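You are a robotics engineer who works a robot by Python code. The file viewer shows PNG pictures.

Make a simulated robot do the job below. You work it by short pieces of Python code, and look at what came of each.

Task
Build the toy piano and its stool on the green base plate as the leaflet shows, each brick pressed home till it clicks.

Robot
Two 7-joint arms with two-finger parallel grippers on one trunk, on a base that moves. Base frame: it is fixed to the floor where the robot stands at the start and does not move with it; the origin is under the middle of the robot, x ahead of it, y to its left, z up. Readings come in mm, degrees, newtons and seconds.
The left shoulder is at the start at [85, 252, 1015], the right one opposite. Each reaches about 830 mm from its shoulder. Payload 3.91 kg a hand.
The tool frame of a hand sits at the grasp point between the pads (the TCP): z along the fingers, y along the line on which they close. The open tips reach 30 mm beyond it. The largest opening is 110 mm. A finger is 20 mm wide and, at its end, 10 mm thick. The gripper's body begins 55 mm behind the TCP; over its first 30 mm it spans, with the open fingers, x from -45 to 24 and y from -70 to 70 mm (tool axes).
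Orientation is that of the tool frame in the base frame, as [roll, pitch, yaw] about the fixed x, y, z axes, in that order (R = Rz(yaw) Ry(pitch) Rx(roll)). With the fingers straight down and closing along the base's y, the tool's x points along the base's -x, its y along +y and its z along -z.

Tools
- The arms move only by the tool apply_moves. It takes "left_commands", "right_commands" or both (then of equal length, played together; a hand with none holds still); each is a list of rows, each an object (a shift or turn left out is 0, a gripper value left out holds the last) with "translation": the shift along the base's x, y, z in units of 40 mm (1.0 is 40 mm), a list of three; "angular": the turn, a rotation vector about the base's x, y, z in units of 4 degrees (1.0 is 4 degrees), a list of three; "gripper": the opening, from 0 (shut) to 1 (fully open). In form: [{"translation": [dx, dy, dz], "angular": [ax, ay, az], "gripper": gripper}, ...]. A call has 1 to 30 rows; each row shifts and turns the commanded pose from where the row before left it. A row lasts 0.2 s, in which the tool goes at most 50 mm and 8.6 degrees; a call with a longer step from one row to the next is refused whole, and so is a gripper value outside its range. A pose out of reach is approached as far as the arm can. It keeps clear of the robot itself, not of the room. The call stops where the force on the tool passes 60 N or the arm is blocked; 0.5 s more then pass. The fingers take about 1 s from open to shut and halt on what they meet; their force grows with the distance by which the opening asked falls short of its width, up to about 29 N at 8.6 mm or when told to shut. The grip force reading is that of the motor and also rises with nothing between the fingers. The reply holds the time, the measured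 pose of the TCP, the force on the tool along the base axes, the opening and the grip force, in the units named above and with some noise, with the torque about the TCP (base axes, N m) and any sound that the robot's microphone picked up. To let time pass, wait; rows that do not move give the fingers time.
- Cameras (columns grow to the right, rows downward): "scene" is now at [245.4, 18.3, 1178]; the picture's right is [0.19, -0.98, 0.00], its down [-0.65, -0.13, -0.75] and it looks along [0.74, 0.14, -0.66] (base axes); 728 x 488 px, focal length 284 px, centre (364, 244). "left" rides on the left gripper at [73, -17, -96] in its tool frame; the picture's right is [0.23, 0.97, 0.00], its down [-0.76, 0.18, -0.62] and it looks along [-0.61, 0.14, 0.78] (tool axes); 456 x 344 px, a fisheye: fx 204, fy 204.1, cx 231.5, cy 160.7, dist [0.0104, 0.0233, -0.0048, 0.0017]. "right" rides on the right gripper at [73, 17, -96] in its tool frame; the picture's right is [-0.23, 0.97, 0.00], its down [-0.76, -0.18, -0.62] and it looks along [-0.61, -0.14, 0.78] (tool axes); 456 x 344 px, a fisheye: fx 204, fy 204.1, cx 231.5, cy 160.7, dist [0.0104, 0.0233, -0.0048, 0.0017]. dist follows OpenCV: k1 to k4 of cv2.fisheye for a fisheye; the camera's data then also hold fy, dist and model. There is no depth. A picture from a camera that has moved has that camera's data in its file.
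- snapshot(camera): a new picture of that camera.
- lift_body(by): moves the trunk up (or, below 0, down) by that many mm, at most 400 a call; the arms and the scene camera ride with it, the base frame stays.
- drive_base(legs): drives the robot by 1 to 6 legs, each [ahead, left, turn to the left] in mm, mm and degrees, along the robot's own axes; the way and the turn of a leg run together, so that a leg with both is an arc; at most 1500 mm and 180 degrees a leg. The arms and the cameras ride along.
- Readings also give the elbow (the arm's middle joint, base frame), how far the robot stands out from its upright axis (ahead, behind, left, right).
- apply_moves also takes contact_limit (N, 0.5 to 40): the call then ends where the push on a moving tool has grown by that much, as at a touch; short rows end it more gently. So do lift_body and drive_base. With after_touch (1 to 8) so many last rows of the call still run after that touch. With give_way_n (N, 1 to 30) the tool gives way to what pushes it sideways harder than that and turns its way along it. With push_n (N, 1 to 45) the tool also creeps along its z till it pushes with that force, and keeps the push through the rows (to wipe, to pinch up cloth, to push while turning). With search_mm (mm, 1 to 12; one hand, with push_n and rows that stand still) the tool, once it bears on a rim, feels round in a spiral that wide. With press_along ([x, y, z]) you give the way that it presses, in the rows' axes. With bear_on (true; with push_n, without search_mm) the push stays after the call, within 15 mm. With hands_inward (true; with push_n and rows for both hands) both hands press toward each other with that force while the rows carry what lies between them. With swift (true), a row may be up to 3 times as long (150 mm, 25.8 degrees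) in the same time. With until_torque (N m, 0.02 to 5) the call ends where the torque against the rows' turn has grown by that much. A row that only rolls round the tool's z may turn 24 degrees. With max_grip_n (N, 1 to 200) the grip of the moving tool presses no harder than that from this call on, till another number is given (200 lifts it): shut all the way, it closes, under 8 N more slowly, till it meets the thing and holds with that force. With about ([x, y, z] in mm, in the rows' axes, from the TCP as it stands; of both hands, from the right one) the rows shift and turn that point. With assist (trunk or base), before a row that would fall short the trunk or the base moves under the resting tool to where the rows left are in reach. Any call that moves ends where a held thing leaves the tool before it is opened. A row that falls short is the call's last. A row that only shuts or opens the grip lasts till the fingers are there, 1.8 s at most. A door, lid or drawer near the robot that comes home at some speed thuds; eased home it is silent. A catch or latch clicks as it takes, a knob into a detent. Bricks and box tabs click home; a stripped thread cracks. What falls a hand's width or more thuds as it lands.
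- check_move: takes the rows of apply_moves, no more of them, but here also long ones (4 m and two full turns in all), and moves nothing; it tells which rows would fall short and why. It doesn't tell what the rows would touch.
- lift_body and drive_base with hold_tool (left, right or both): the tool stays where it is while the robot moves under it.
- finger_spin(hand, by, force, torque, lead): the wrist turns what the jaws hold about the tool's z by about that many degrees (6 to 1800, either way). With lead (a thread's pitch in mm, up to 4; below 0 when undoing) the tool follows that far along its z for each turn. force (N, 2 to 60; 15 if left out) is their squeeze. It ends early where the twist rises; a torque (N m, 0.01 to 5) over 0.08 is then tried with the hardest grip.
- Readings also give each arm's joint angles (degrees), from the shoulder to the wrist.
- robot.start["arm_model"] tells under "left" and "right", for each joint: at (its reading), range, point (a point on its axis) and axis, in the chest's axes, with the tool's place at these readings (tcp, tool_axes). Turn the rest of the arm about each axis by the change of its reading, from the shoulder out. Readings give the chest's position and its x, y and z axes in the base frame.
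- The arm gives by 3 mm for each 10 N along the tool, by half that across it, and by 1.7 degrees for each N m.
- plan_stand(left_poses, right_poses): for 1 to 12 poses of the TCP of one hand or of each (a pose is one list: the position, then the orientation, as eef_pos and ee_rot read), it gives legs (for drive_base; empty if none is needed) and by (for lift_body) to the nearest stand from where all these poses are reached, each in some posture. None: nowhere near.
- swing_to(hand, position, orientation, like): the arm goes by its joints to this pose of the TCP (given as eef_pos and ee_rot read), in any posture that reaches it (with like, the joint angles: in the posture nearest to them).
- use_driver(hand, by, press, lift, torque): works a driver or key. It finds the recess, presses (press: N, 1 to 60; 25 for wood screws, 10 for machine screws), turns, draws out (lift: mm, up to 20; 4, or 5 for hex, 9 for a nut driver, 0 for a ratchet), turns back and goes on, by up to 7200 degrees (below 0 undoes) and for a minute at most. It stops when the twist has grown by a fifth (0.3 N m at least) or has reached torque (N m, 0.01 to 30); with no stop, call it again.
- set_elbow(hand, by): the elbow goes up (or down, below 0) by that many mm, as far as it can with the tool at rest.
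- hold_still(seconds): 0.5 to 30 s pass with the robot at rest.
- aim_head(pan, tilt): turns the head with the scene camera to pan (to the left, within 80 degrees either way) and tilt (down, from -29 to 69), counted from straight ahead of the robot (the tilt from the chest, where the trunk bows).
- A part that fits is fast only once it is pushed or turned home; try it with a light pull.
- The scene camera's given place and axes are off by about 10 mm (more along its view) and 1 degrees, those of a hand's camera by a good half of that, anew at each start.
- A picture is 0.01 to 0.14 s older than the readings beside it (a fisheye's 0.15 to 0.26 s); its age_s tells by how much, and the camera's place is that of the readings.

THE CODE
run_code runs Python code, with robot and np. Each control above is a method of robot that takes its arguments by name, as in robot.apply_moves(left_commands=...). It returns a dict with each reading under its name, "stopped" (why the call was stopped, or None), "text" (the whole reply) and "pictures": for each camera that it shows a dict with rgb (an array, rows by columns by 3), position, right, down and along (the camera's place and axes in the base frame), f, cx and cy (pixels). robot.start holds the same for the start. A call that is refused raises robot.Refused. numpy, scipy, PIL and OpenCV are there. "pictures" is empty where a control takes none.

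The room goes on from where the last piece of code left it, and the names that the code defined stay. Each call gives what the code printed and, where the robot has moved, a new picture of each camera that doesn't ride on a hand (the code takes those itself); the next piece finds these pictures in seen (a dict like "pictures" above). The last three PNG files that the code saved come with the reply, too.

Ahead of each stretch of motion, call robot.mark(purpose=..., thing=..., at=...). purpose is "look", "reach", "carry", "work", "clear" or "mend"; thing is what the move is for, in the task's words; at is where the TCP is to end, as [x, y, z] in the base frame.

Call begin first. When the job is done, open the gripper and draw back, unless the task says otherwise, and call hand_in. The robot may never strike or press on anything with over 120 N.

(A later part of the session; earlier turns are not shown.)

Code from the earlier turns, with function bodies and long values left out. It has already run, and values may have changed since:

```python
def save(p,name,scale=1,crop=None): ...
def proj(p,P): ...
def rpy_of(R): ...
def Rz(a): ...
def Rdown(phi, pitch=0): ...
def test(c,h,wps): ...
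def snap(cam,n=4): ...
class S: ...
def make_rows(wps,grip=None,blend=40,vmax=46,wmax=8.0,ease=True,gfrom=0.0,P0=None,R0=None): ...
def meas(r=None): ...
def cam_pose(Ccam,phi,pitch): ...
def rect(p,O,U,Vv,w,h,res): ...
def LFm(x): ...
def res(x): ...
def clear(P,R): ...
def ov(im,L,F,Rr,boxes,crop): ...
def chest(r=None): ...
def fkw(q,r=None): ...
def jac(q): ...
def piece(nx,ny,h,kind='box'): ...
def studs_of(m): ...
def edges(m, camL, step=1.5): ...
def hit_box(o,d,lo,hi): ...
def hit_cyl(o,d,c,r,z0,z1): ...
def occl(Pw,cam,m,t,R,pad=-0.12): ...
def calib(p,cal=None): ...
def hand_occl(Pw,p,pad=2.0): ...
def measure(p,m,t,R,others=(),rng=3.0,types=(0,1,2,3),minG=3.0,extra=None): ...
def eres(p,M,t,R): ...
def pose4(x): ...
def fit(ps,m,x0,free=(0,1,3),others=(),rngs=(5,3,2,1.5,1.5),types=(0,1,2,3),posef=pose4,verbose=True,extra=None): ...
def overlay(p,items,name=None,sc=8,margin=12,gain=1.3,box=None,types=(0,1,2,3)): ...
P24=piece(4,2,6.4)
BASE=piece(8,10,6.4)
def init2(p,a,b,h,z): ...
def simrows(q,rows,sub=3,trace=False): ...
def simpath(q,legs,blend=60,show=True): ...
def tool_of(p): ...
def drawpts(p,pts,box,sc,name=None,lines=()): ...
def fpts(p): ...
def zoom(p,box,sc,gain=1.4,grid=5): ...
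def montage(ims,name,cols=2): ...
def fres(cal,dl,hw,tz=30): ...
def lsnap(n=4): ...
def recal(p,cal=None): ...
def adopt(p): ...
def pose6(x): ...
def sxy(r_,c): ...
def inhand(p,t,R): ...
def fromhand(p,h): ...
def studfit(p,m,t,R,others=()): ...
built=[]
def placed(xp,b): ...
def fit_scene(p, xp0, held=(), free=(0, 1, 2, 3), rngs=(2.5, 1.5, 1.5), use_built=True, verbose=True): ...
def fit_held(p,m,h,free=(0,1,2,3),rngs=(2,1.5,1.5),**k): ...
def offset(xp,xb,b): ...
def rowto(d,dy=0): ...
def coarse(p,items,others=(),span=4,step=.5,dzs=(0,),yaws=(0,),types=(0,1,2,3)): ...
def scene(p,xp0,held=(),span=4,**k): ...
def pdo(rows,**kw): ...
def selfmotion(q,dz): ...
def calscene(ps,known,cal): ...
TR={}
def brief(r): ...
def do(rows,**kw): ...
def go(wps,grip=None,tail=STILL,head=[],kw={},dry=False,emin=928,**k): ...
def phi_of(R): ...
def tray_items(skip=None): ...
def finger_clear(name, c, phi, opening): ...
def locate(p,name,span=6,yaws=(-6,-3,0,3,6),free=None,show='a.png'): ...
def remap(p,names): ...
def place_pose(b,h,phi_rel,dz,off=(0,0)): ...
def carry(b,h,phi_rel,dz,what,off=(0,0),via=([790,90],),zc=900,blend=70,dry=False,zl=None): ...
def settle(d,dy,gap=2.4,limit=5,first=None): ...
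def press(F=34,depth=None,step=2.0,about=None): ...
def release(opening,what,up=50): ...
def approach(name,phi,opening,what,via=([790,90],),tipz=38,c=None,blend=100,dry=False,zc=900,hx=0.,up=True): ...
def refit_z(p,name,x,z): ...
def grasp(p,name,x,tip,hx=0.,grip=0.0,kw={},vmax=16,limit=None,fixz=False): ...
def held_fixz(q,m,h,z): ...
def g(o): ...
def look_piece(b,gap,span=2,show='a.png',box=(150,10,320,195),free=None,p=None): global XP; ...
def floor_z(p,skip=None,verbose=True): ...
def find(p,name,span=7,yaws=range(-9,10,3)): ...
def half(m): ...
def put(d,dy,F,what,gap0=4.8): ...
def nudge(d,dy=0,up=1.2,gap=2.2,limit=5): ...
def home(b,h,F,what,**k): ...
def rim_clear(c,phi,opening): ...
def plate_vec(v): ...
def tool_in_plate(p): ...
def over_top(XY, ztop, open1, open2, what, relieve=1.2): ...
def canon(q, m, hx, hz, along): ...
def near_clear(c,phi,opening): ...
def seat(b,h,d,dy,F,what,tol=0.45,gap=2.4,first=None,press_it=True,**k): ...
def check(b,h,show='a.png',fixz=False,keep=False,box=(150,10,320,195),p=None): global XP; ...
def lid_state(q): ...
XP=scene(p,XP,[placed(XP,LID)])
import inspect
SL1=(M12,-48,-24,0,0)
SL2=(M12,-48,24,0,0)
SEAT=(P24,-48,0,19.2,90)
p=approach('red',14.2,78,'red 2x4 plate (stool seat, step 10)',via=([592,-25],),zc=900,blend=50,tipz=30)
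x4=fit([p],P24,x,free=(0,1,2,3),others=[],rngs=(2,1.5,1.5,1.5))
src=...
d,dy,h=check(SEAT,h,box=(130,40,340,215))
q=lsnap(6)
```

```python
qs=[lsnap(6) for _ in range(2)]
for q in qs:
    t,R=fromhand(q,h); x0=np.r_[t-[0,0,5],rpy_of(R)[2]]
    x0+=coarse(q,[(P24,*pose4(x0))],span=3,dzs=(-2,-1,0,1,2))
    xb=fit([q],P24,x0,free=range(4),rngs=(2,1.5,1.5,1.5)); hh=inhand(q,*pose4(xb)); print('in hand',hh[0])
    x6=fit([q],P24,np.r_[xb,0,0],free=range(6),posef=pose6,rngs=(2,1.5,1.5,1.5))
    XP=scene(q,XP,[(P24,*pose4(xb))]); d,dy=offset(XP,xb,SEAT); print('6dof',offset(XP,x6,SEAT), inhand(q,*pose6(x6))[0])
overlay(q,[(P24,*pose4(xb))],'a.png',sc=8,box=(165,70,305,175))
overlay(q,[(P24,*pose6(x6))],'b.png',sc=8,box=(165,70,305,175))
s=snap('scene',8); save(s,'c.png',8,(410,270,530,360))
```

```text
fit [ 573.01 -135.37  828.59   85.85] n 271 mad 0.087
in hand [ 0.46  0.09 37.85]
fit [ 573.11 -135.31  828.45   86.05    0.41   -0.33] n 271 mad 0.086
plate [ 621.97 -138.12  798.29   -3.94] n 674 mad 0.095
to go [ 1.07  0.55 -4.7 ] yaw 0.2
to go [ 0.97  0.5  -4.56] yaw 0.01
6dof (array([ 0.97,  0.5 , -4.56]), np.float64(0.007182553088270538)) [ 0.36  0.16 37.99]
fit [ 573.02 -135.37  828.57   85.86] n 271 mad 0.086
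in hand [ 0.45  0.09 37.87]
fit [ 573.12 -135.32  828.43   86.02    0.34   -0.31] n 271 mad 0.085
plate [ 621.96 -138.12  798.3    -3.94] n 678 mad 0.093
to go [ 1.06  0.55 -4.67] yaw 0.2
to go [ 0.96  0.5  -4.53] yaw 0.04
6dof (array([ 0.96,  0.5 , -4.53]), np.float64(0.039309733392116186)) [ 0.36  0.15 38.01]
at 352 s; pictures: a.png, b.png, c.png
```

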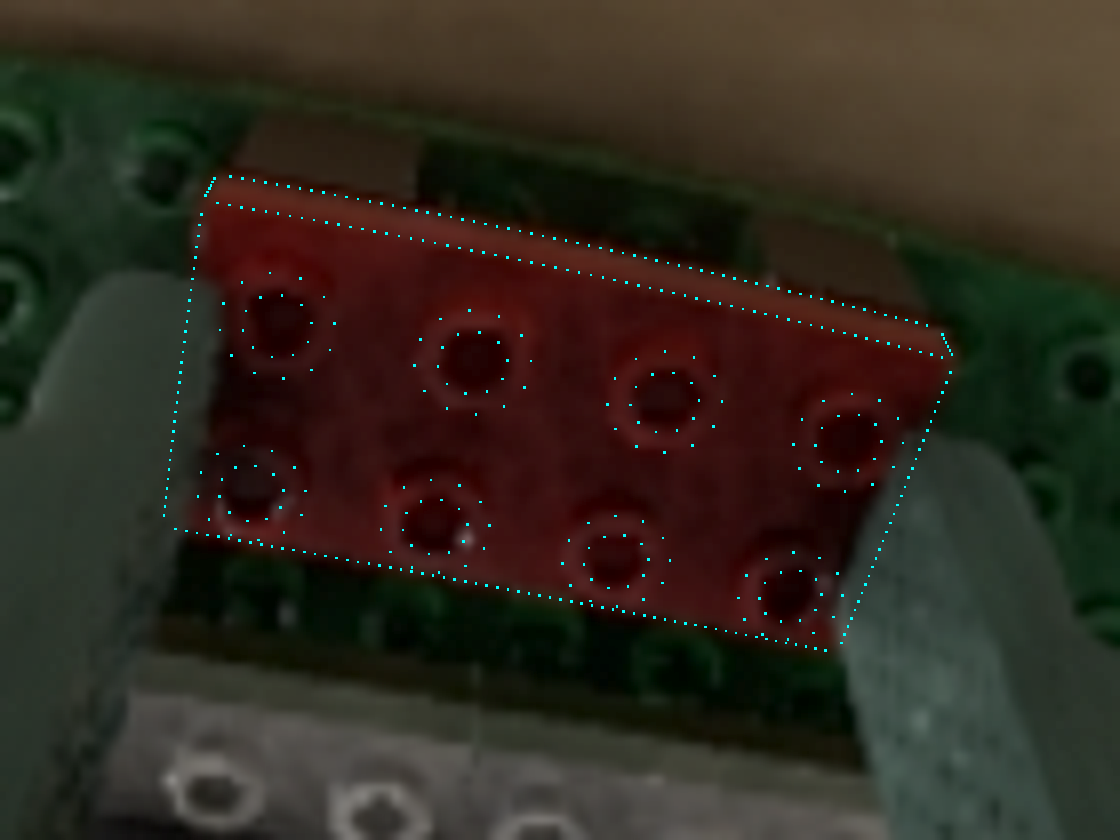

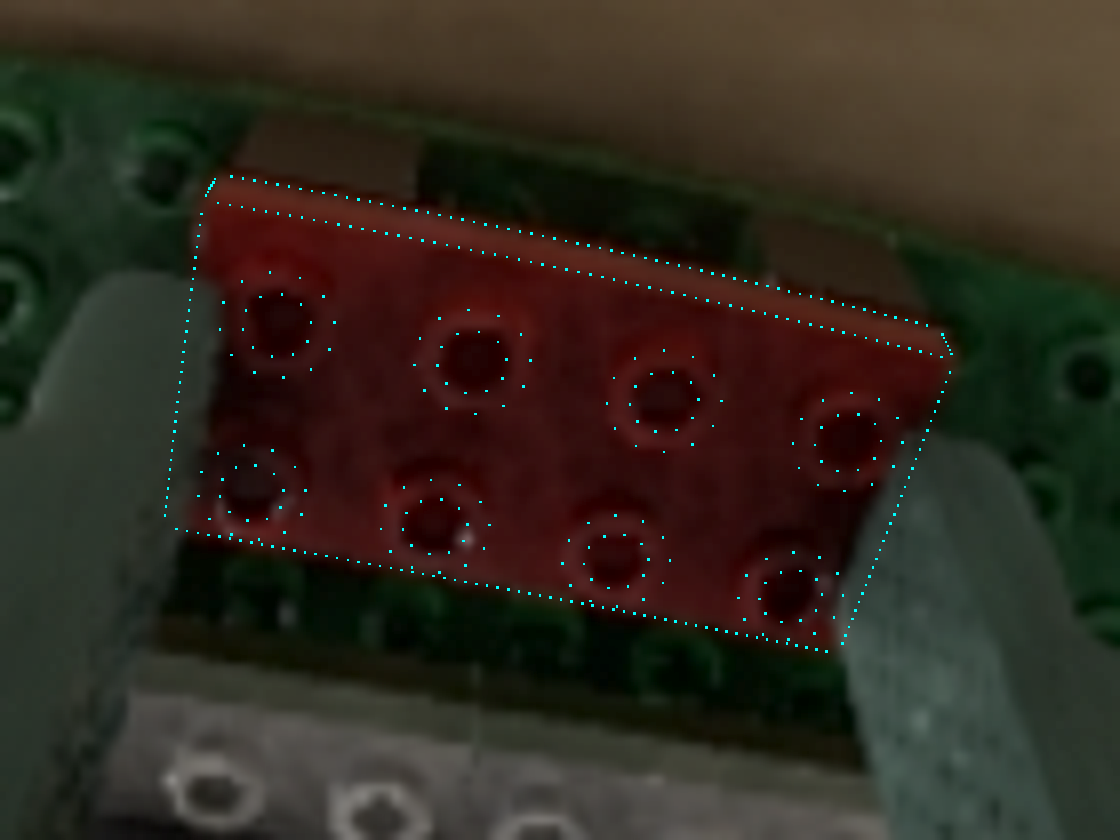

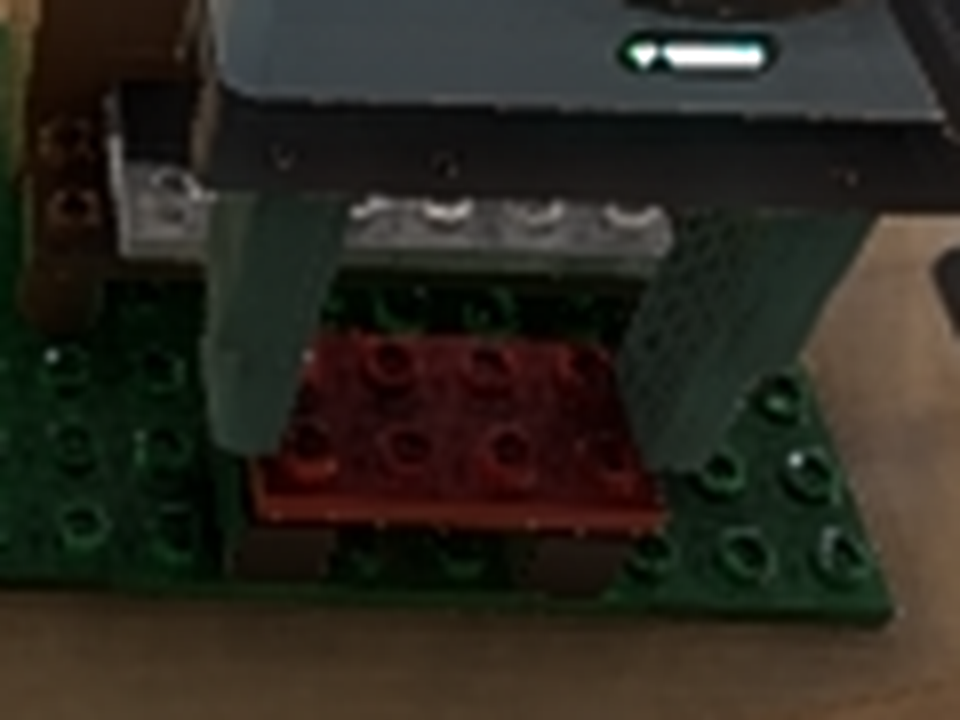

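```python
h=hh
robot.mark(purpose='carry',thing='red 2x4 plate (stool seat, step 10)',at=[float(v) for v in S.P+[0.5,0.5,-2.5]])
nudge(np.array([0.5,0.5,-4.0]),0.1,up=1.0,gap=2.4)
d,dy,h=check(SEAT,h,box=(130,40,340,215))
```

```text
t 353.8 pos [ 575.5 -134.1  867.7] err [-0.91 -1.99  2.19] F [0.1, -0.9, 2.7] M [0.01, 0.02, 0.06] open 56.7 28.5 elb 1061.3 q [-42, 131, 84, 124, -81, 88, -51]  
held [ 574.89 -136.03  828.48   85.87] in hand [ 0.48  0.08 37.77] yaw -89.69
plate [ 622.71 -139.76  799.4    -4.25] n 737 mad 0.086
to go [-0.04 -0.18 -3.48] yaw -0.12
at 354 s; pictures: scene, a.png
```

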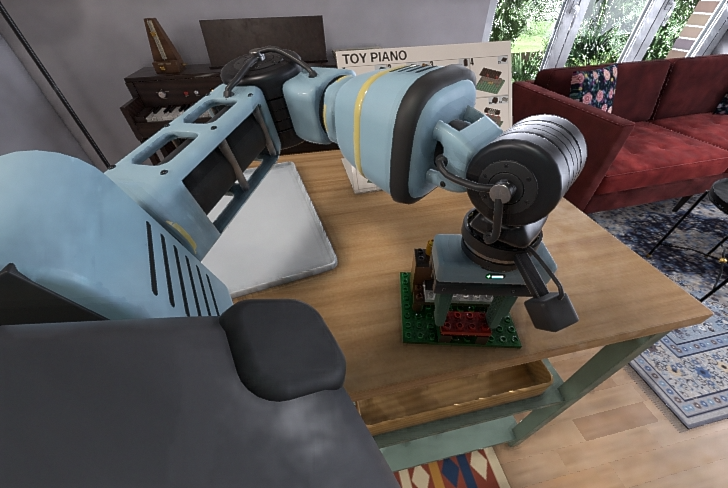

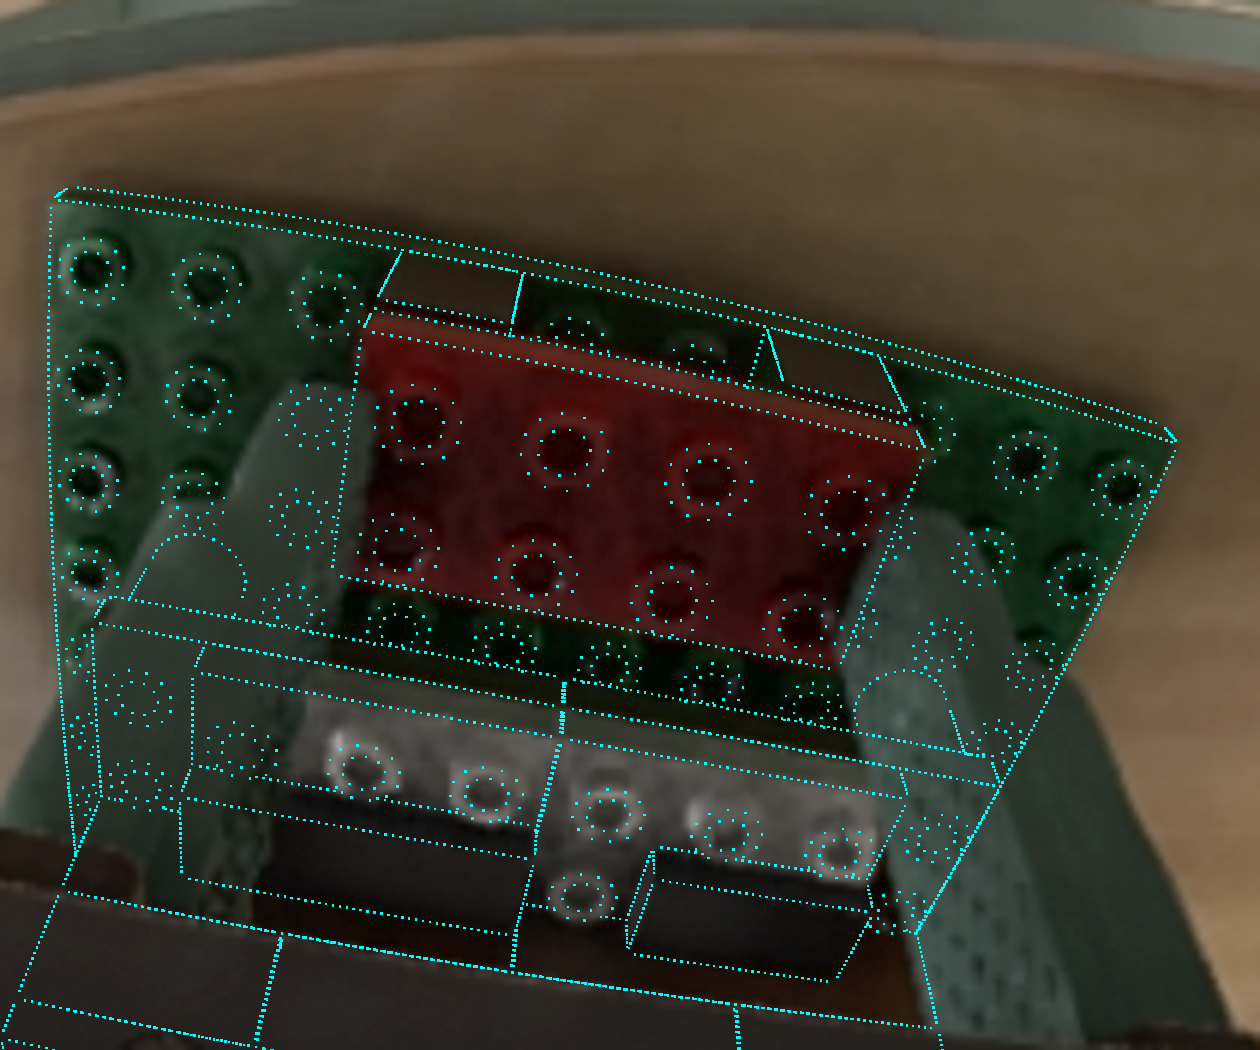

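```python
r=home(SEAT,h,24,'red 2x4 plate (stool seat, step 10)')
print(S.last.get('heard'))
its=[placed(XP,k) for k in [(BASE,0,0,-6.4,0),SL1,SL2,SEAT]]; overlay(S.q,its,'a.png',sc=7,box=(140,60,320,195))
```

```text
t 356.1 pos [ 575.9 -134.6  862.3] err [-0.51 -2.49  0.  ] F [0.1, -1.2, 2.2] M [-0.03, 0.05, -0.02] open 56.7 27.9 elb 1054.3 q [-43, 131, 84, 124, -82, 88, -51] HEARD click STOP stopped in row 9 (left hand): the force on the tool changed by as much as was asked; the c
held [ 575.9  -135.93  826.31   85.46] in hand [ 0.46  0.18 36.11] yaw -89.85
plate [ 623.67 -139.68  800.63   -4.39] n 673 mad 0.097
to go [-0.09 -0.08 -0.08] yaw 0.15
click
at 356 s; pictures: scene, a.png
```

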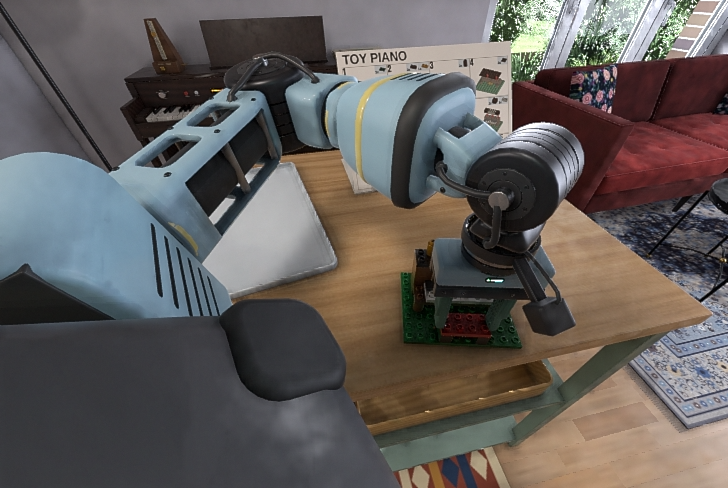

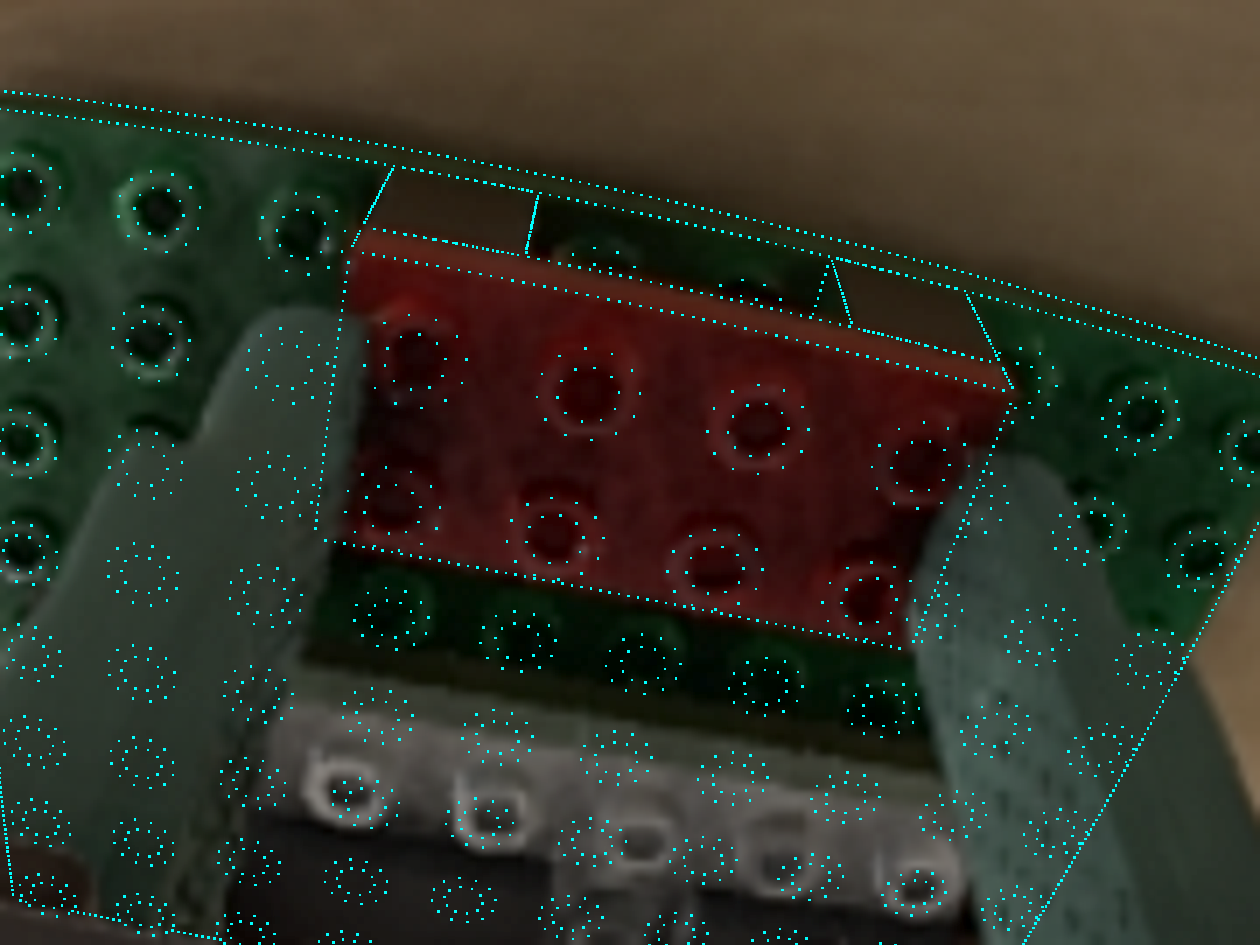

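```python
built.append(SEAT)
wps=[(np.r_[S.P[:2],965],Rdown(-3.6)),(np.array([660,20,985.]),Rdown(-20))]
go(wps,grip=1.0,blend=[40],dry=True)
robot.mark(purpose='clear',thing='red 2x4 plate (stool seat, step 10)',at=[660.,20.,985.])
do([rowto([0,0,1.0]),g(72)])
go(wps,grip=1.0,blend=[40])
s=snap('scene',10); q=lsnap(8)
save(s,'a.png',7,(385,225,535,360)); save(s,'b.png',7,(335,40,520,200)); save(q,'c.png',3)
```

```text
8 every row is in reach elbow min 1056.0 [ -29.  102.   97.  131.  -64.  110.  -84.  763.  284. 1056.    0.]
t 356.8 pos [ 575.9 -134.4  862.2] err [-0.51 -2.29 -1.1 ] F [0.9, 0.2, -0.3] M [0.01, 0.03, 0.03] open 71.5 0.1 elb 1054.3 q [-43, 131, 84, 124, -82, 88, -51]  
t 359.0 pos [658.3  17.9 984.6] err [-1.7 -2.1 -0.4] F [-0.3, -0.5, 0.3] M [0.0, 0.0, 0.0] open 109.5 0.0 elb 1054.6 q [-26, 102, 94, 131, -64, 109, -85]
at 359 s; pictures: scene, a.png, b.png, c.png
```

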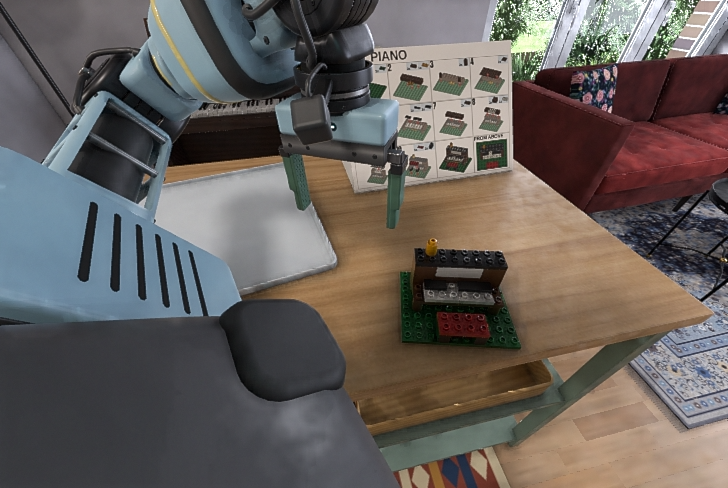

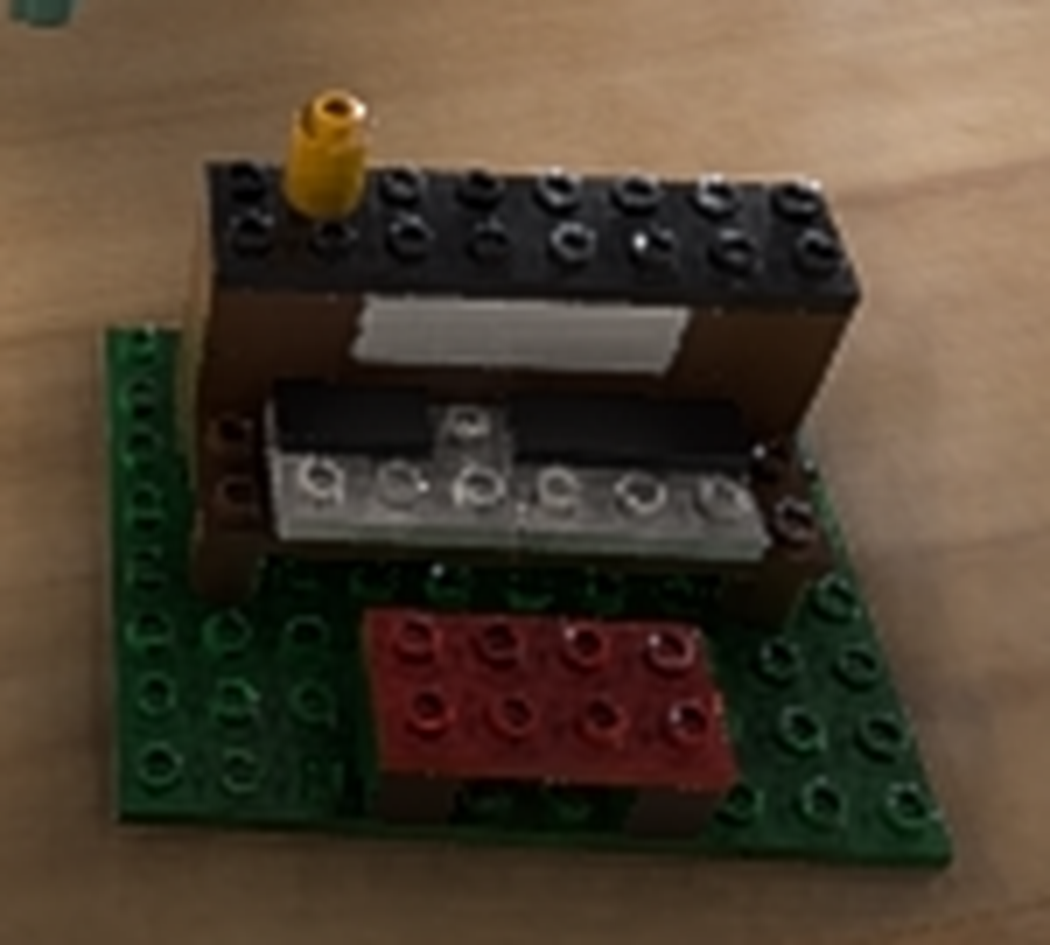

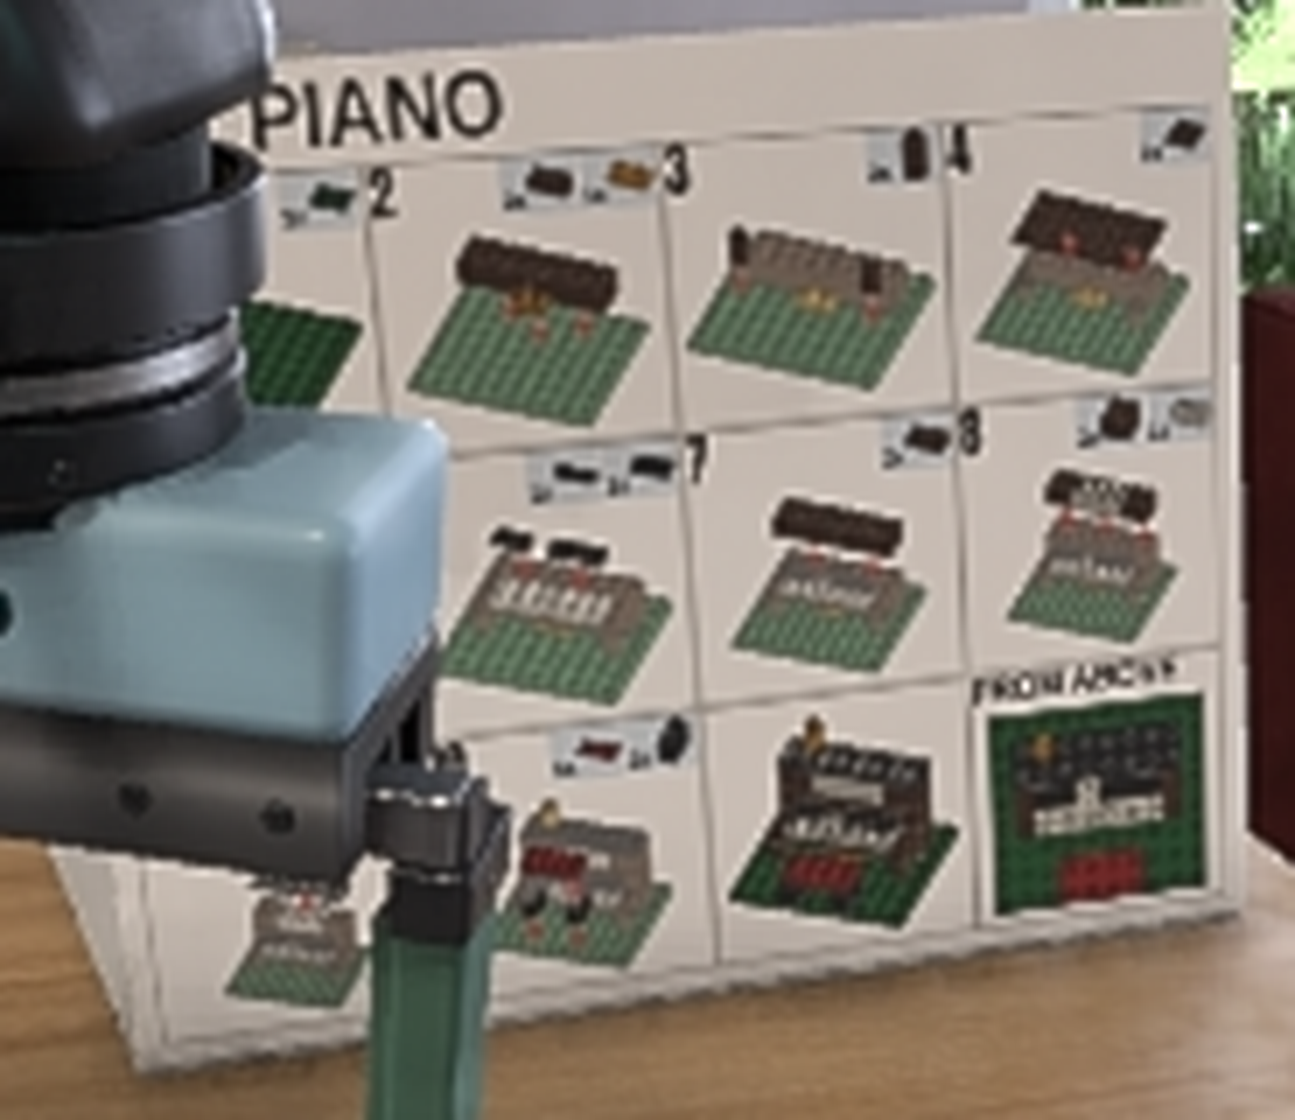

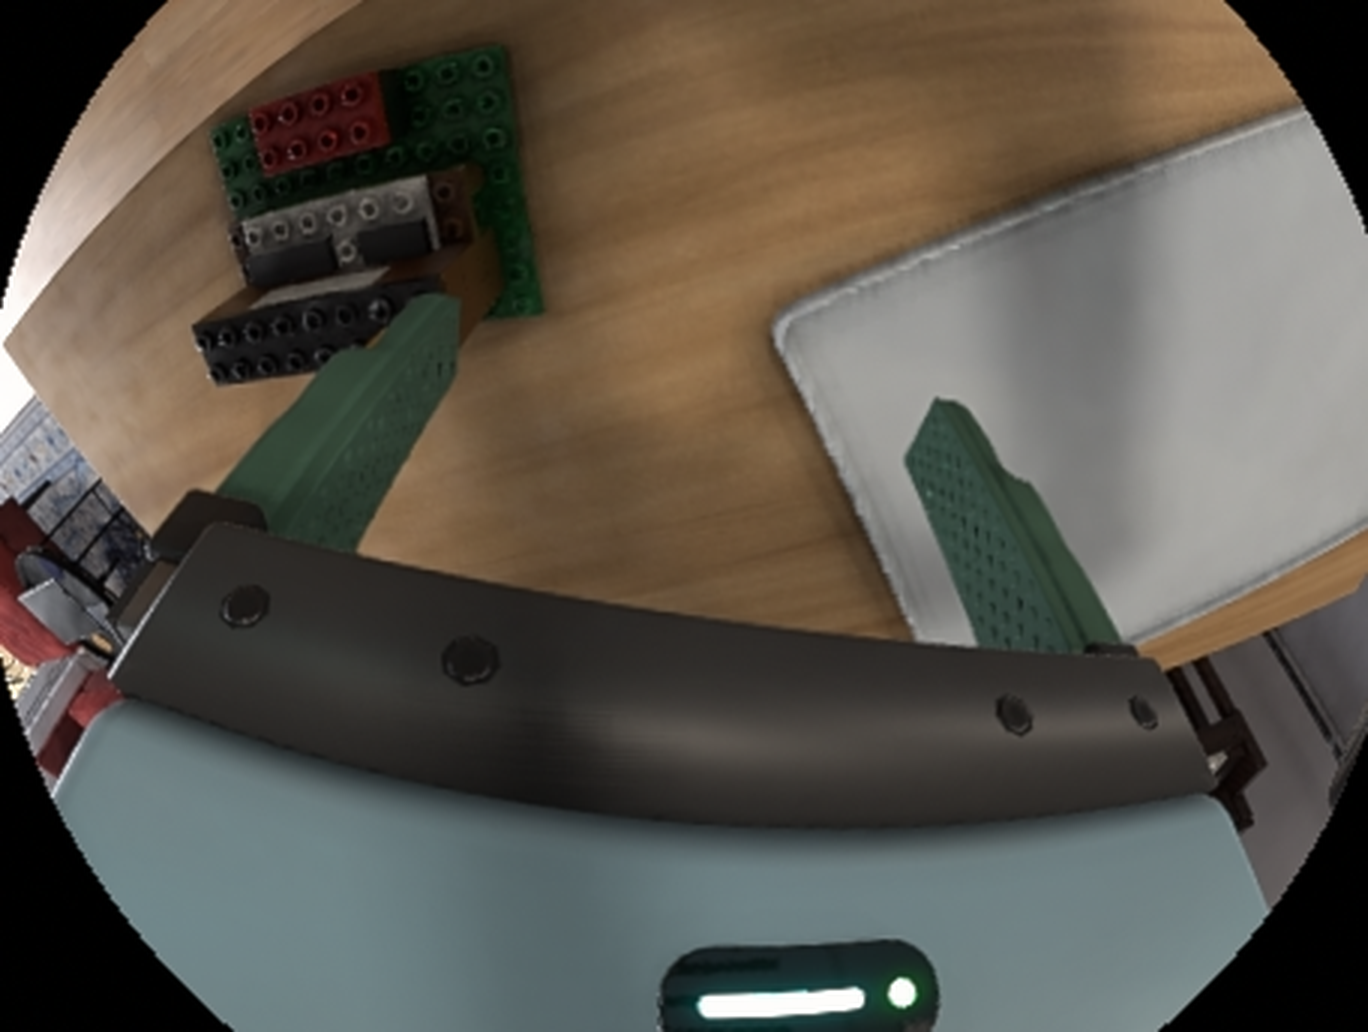

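```python
xs=np.array([623,-138,799.5,-4.2]); its=[placed(xs,b) for b in [(BASE,0,0,-6.4,0)]+built]
xs+=coarse(s,its,span=20,step=1.0,dzs=(-6,-3,0,3,6))
xs=fit_scene(s,list(xs)+[0,0],free=range(6),rngs=(2.5,2,1.5,1.5))
t6,R6=pose6(xs)
its=[(b[0],t6+R6@np.array([b[1],b[2],6.4+b[3]]),R6@Rz(b[4])) for b in built]
from PIL import Image, ImageDraw
box=(385,225,535,360); sc=8
im=Image.fromarray((255*(s['rgb']/255.)**.7).astype('uint8')).crop(box).resize(((box[2]-box[0])*sc,(box[3]-box[1])*sc),Image.BICUBIC); dr=ImageDraw.Draw(im)
for k,(m,t,R) in enumerate(its):
    Pl,Tl,K=edges(m,(s['position']-t)@R); Pw=Pl@R.T+t; ok=np.isin(K,(0,3))&~occl(Pw,s['position'],m,t,R)
    for o_ in its[:k]+its[k+1:]: ok&=~occl(Pw,s['position'],*o_,pad=-.3)
    for u in proj(s,Pw[ok]):
        a,b_=(u[0]+.5-box[0])*sc,(u[1]+.5-box[1])*sc; dr.ellipse([a-1,b_-1,a+1,b_+1],fill='cyan')
im.save('a.png'); print(len(built),TR)
```

```text
plate [ 617.12 -139.44  805.76   -5.13   -0.73   -0.21] n 2553 mad 0.152
21 {}
at 359 s; pictures: a.png
```

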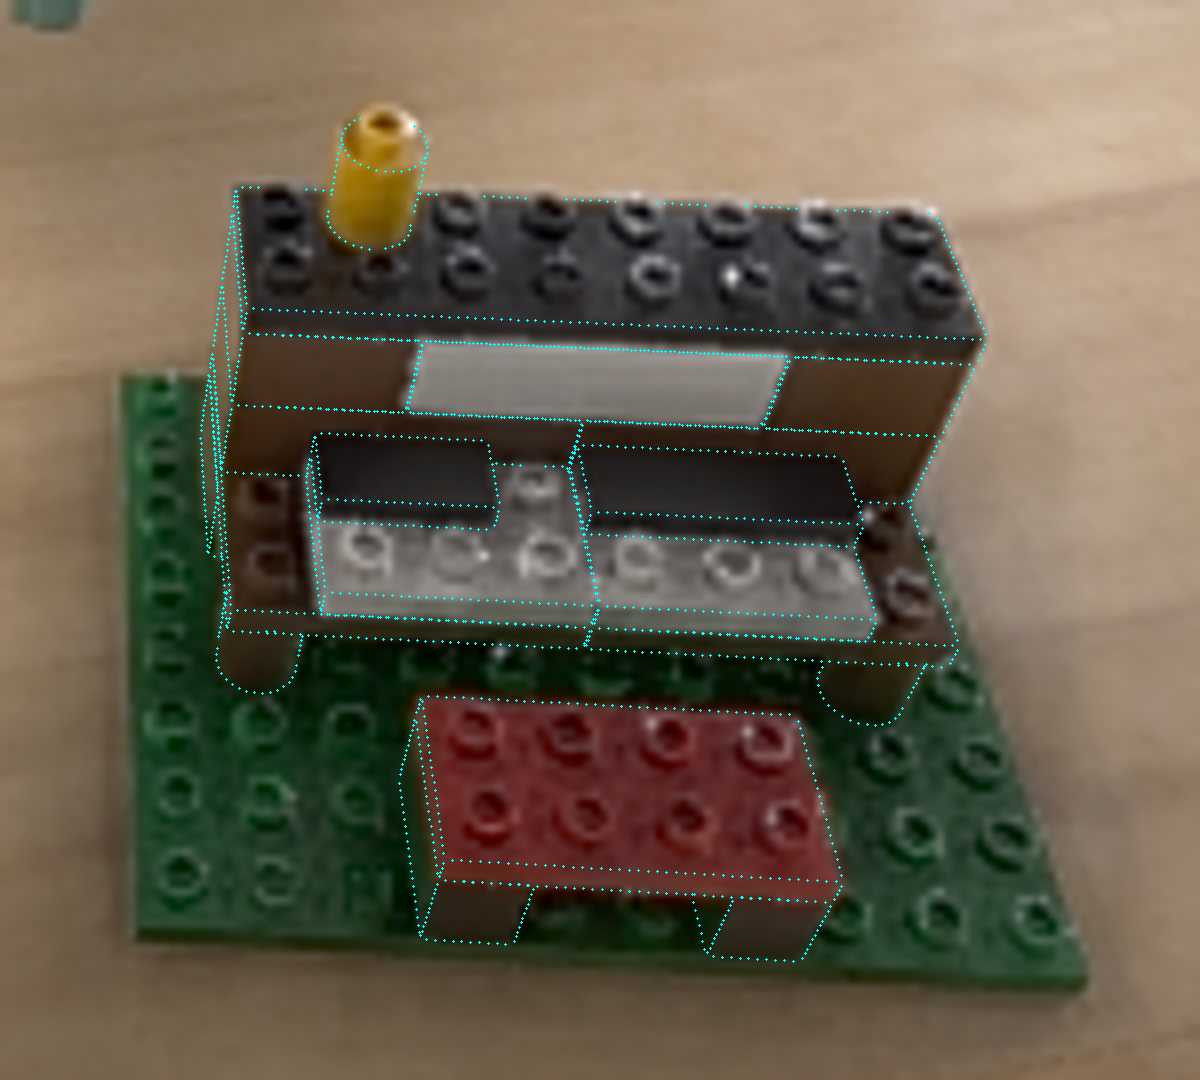

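Request:
hand_in()

```text
Handed in.
```

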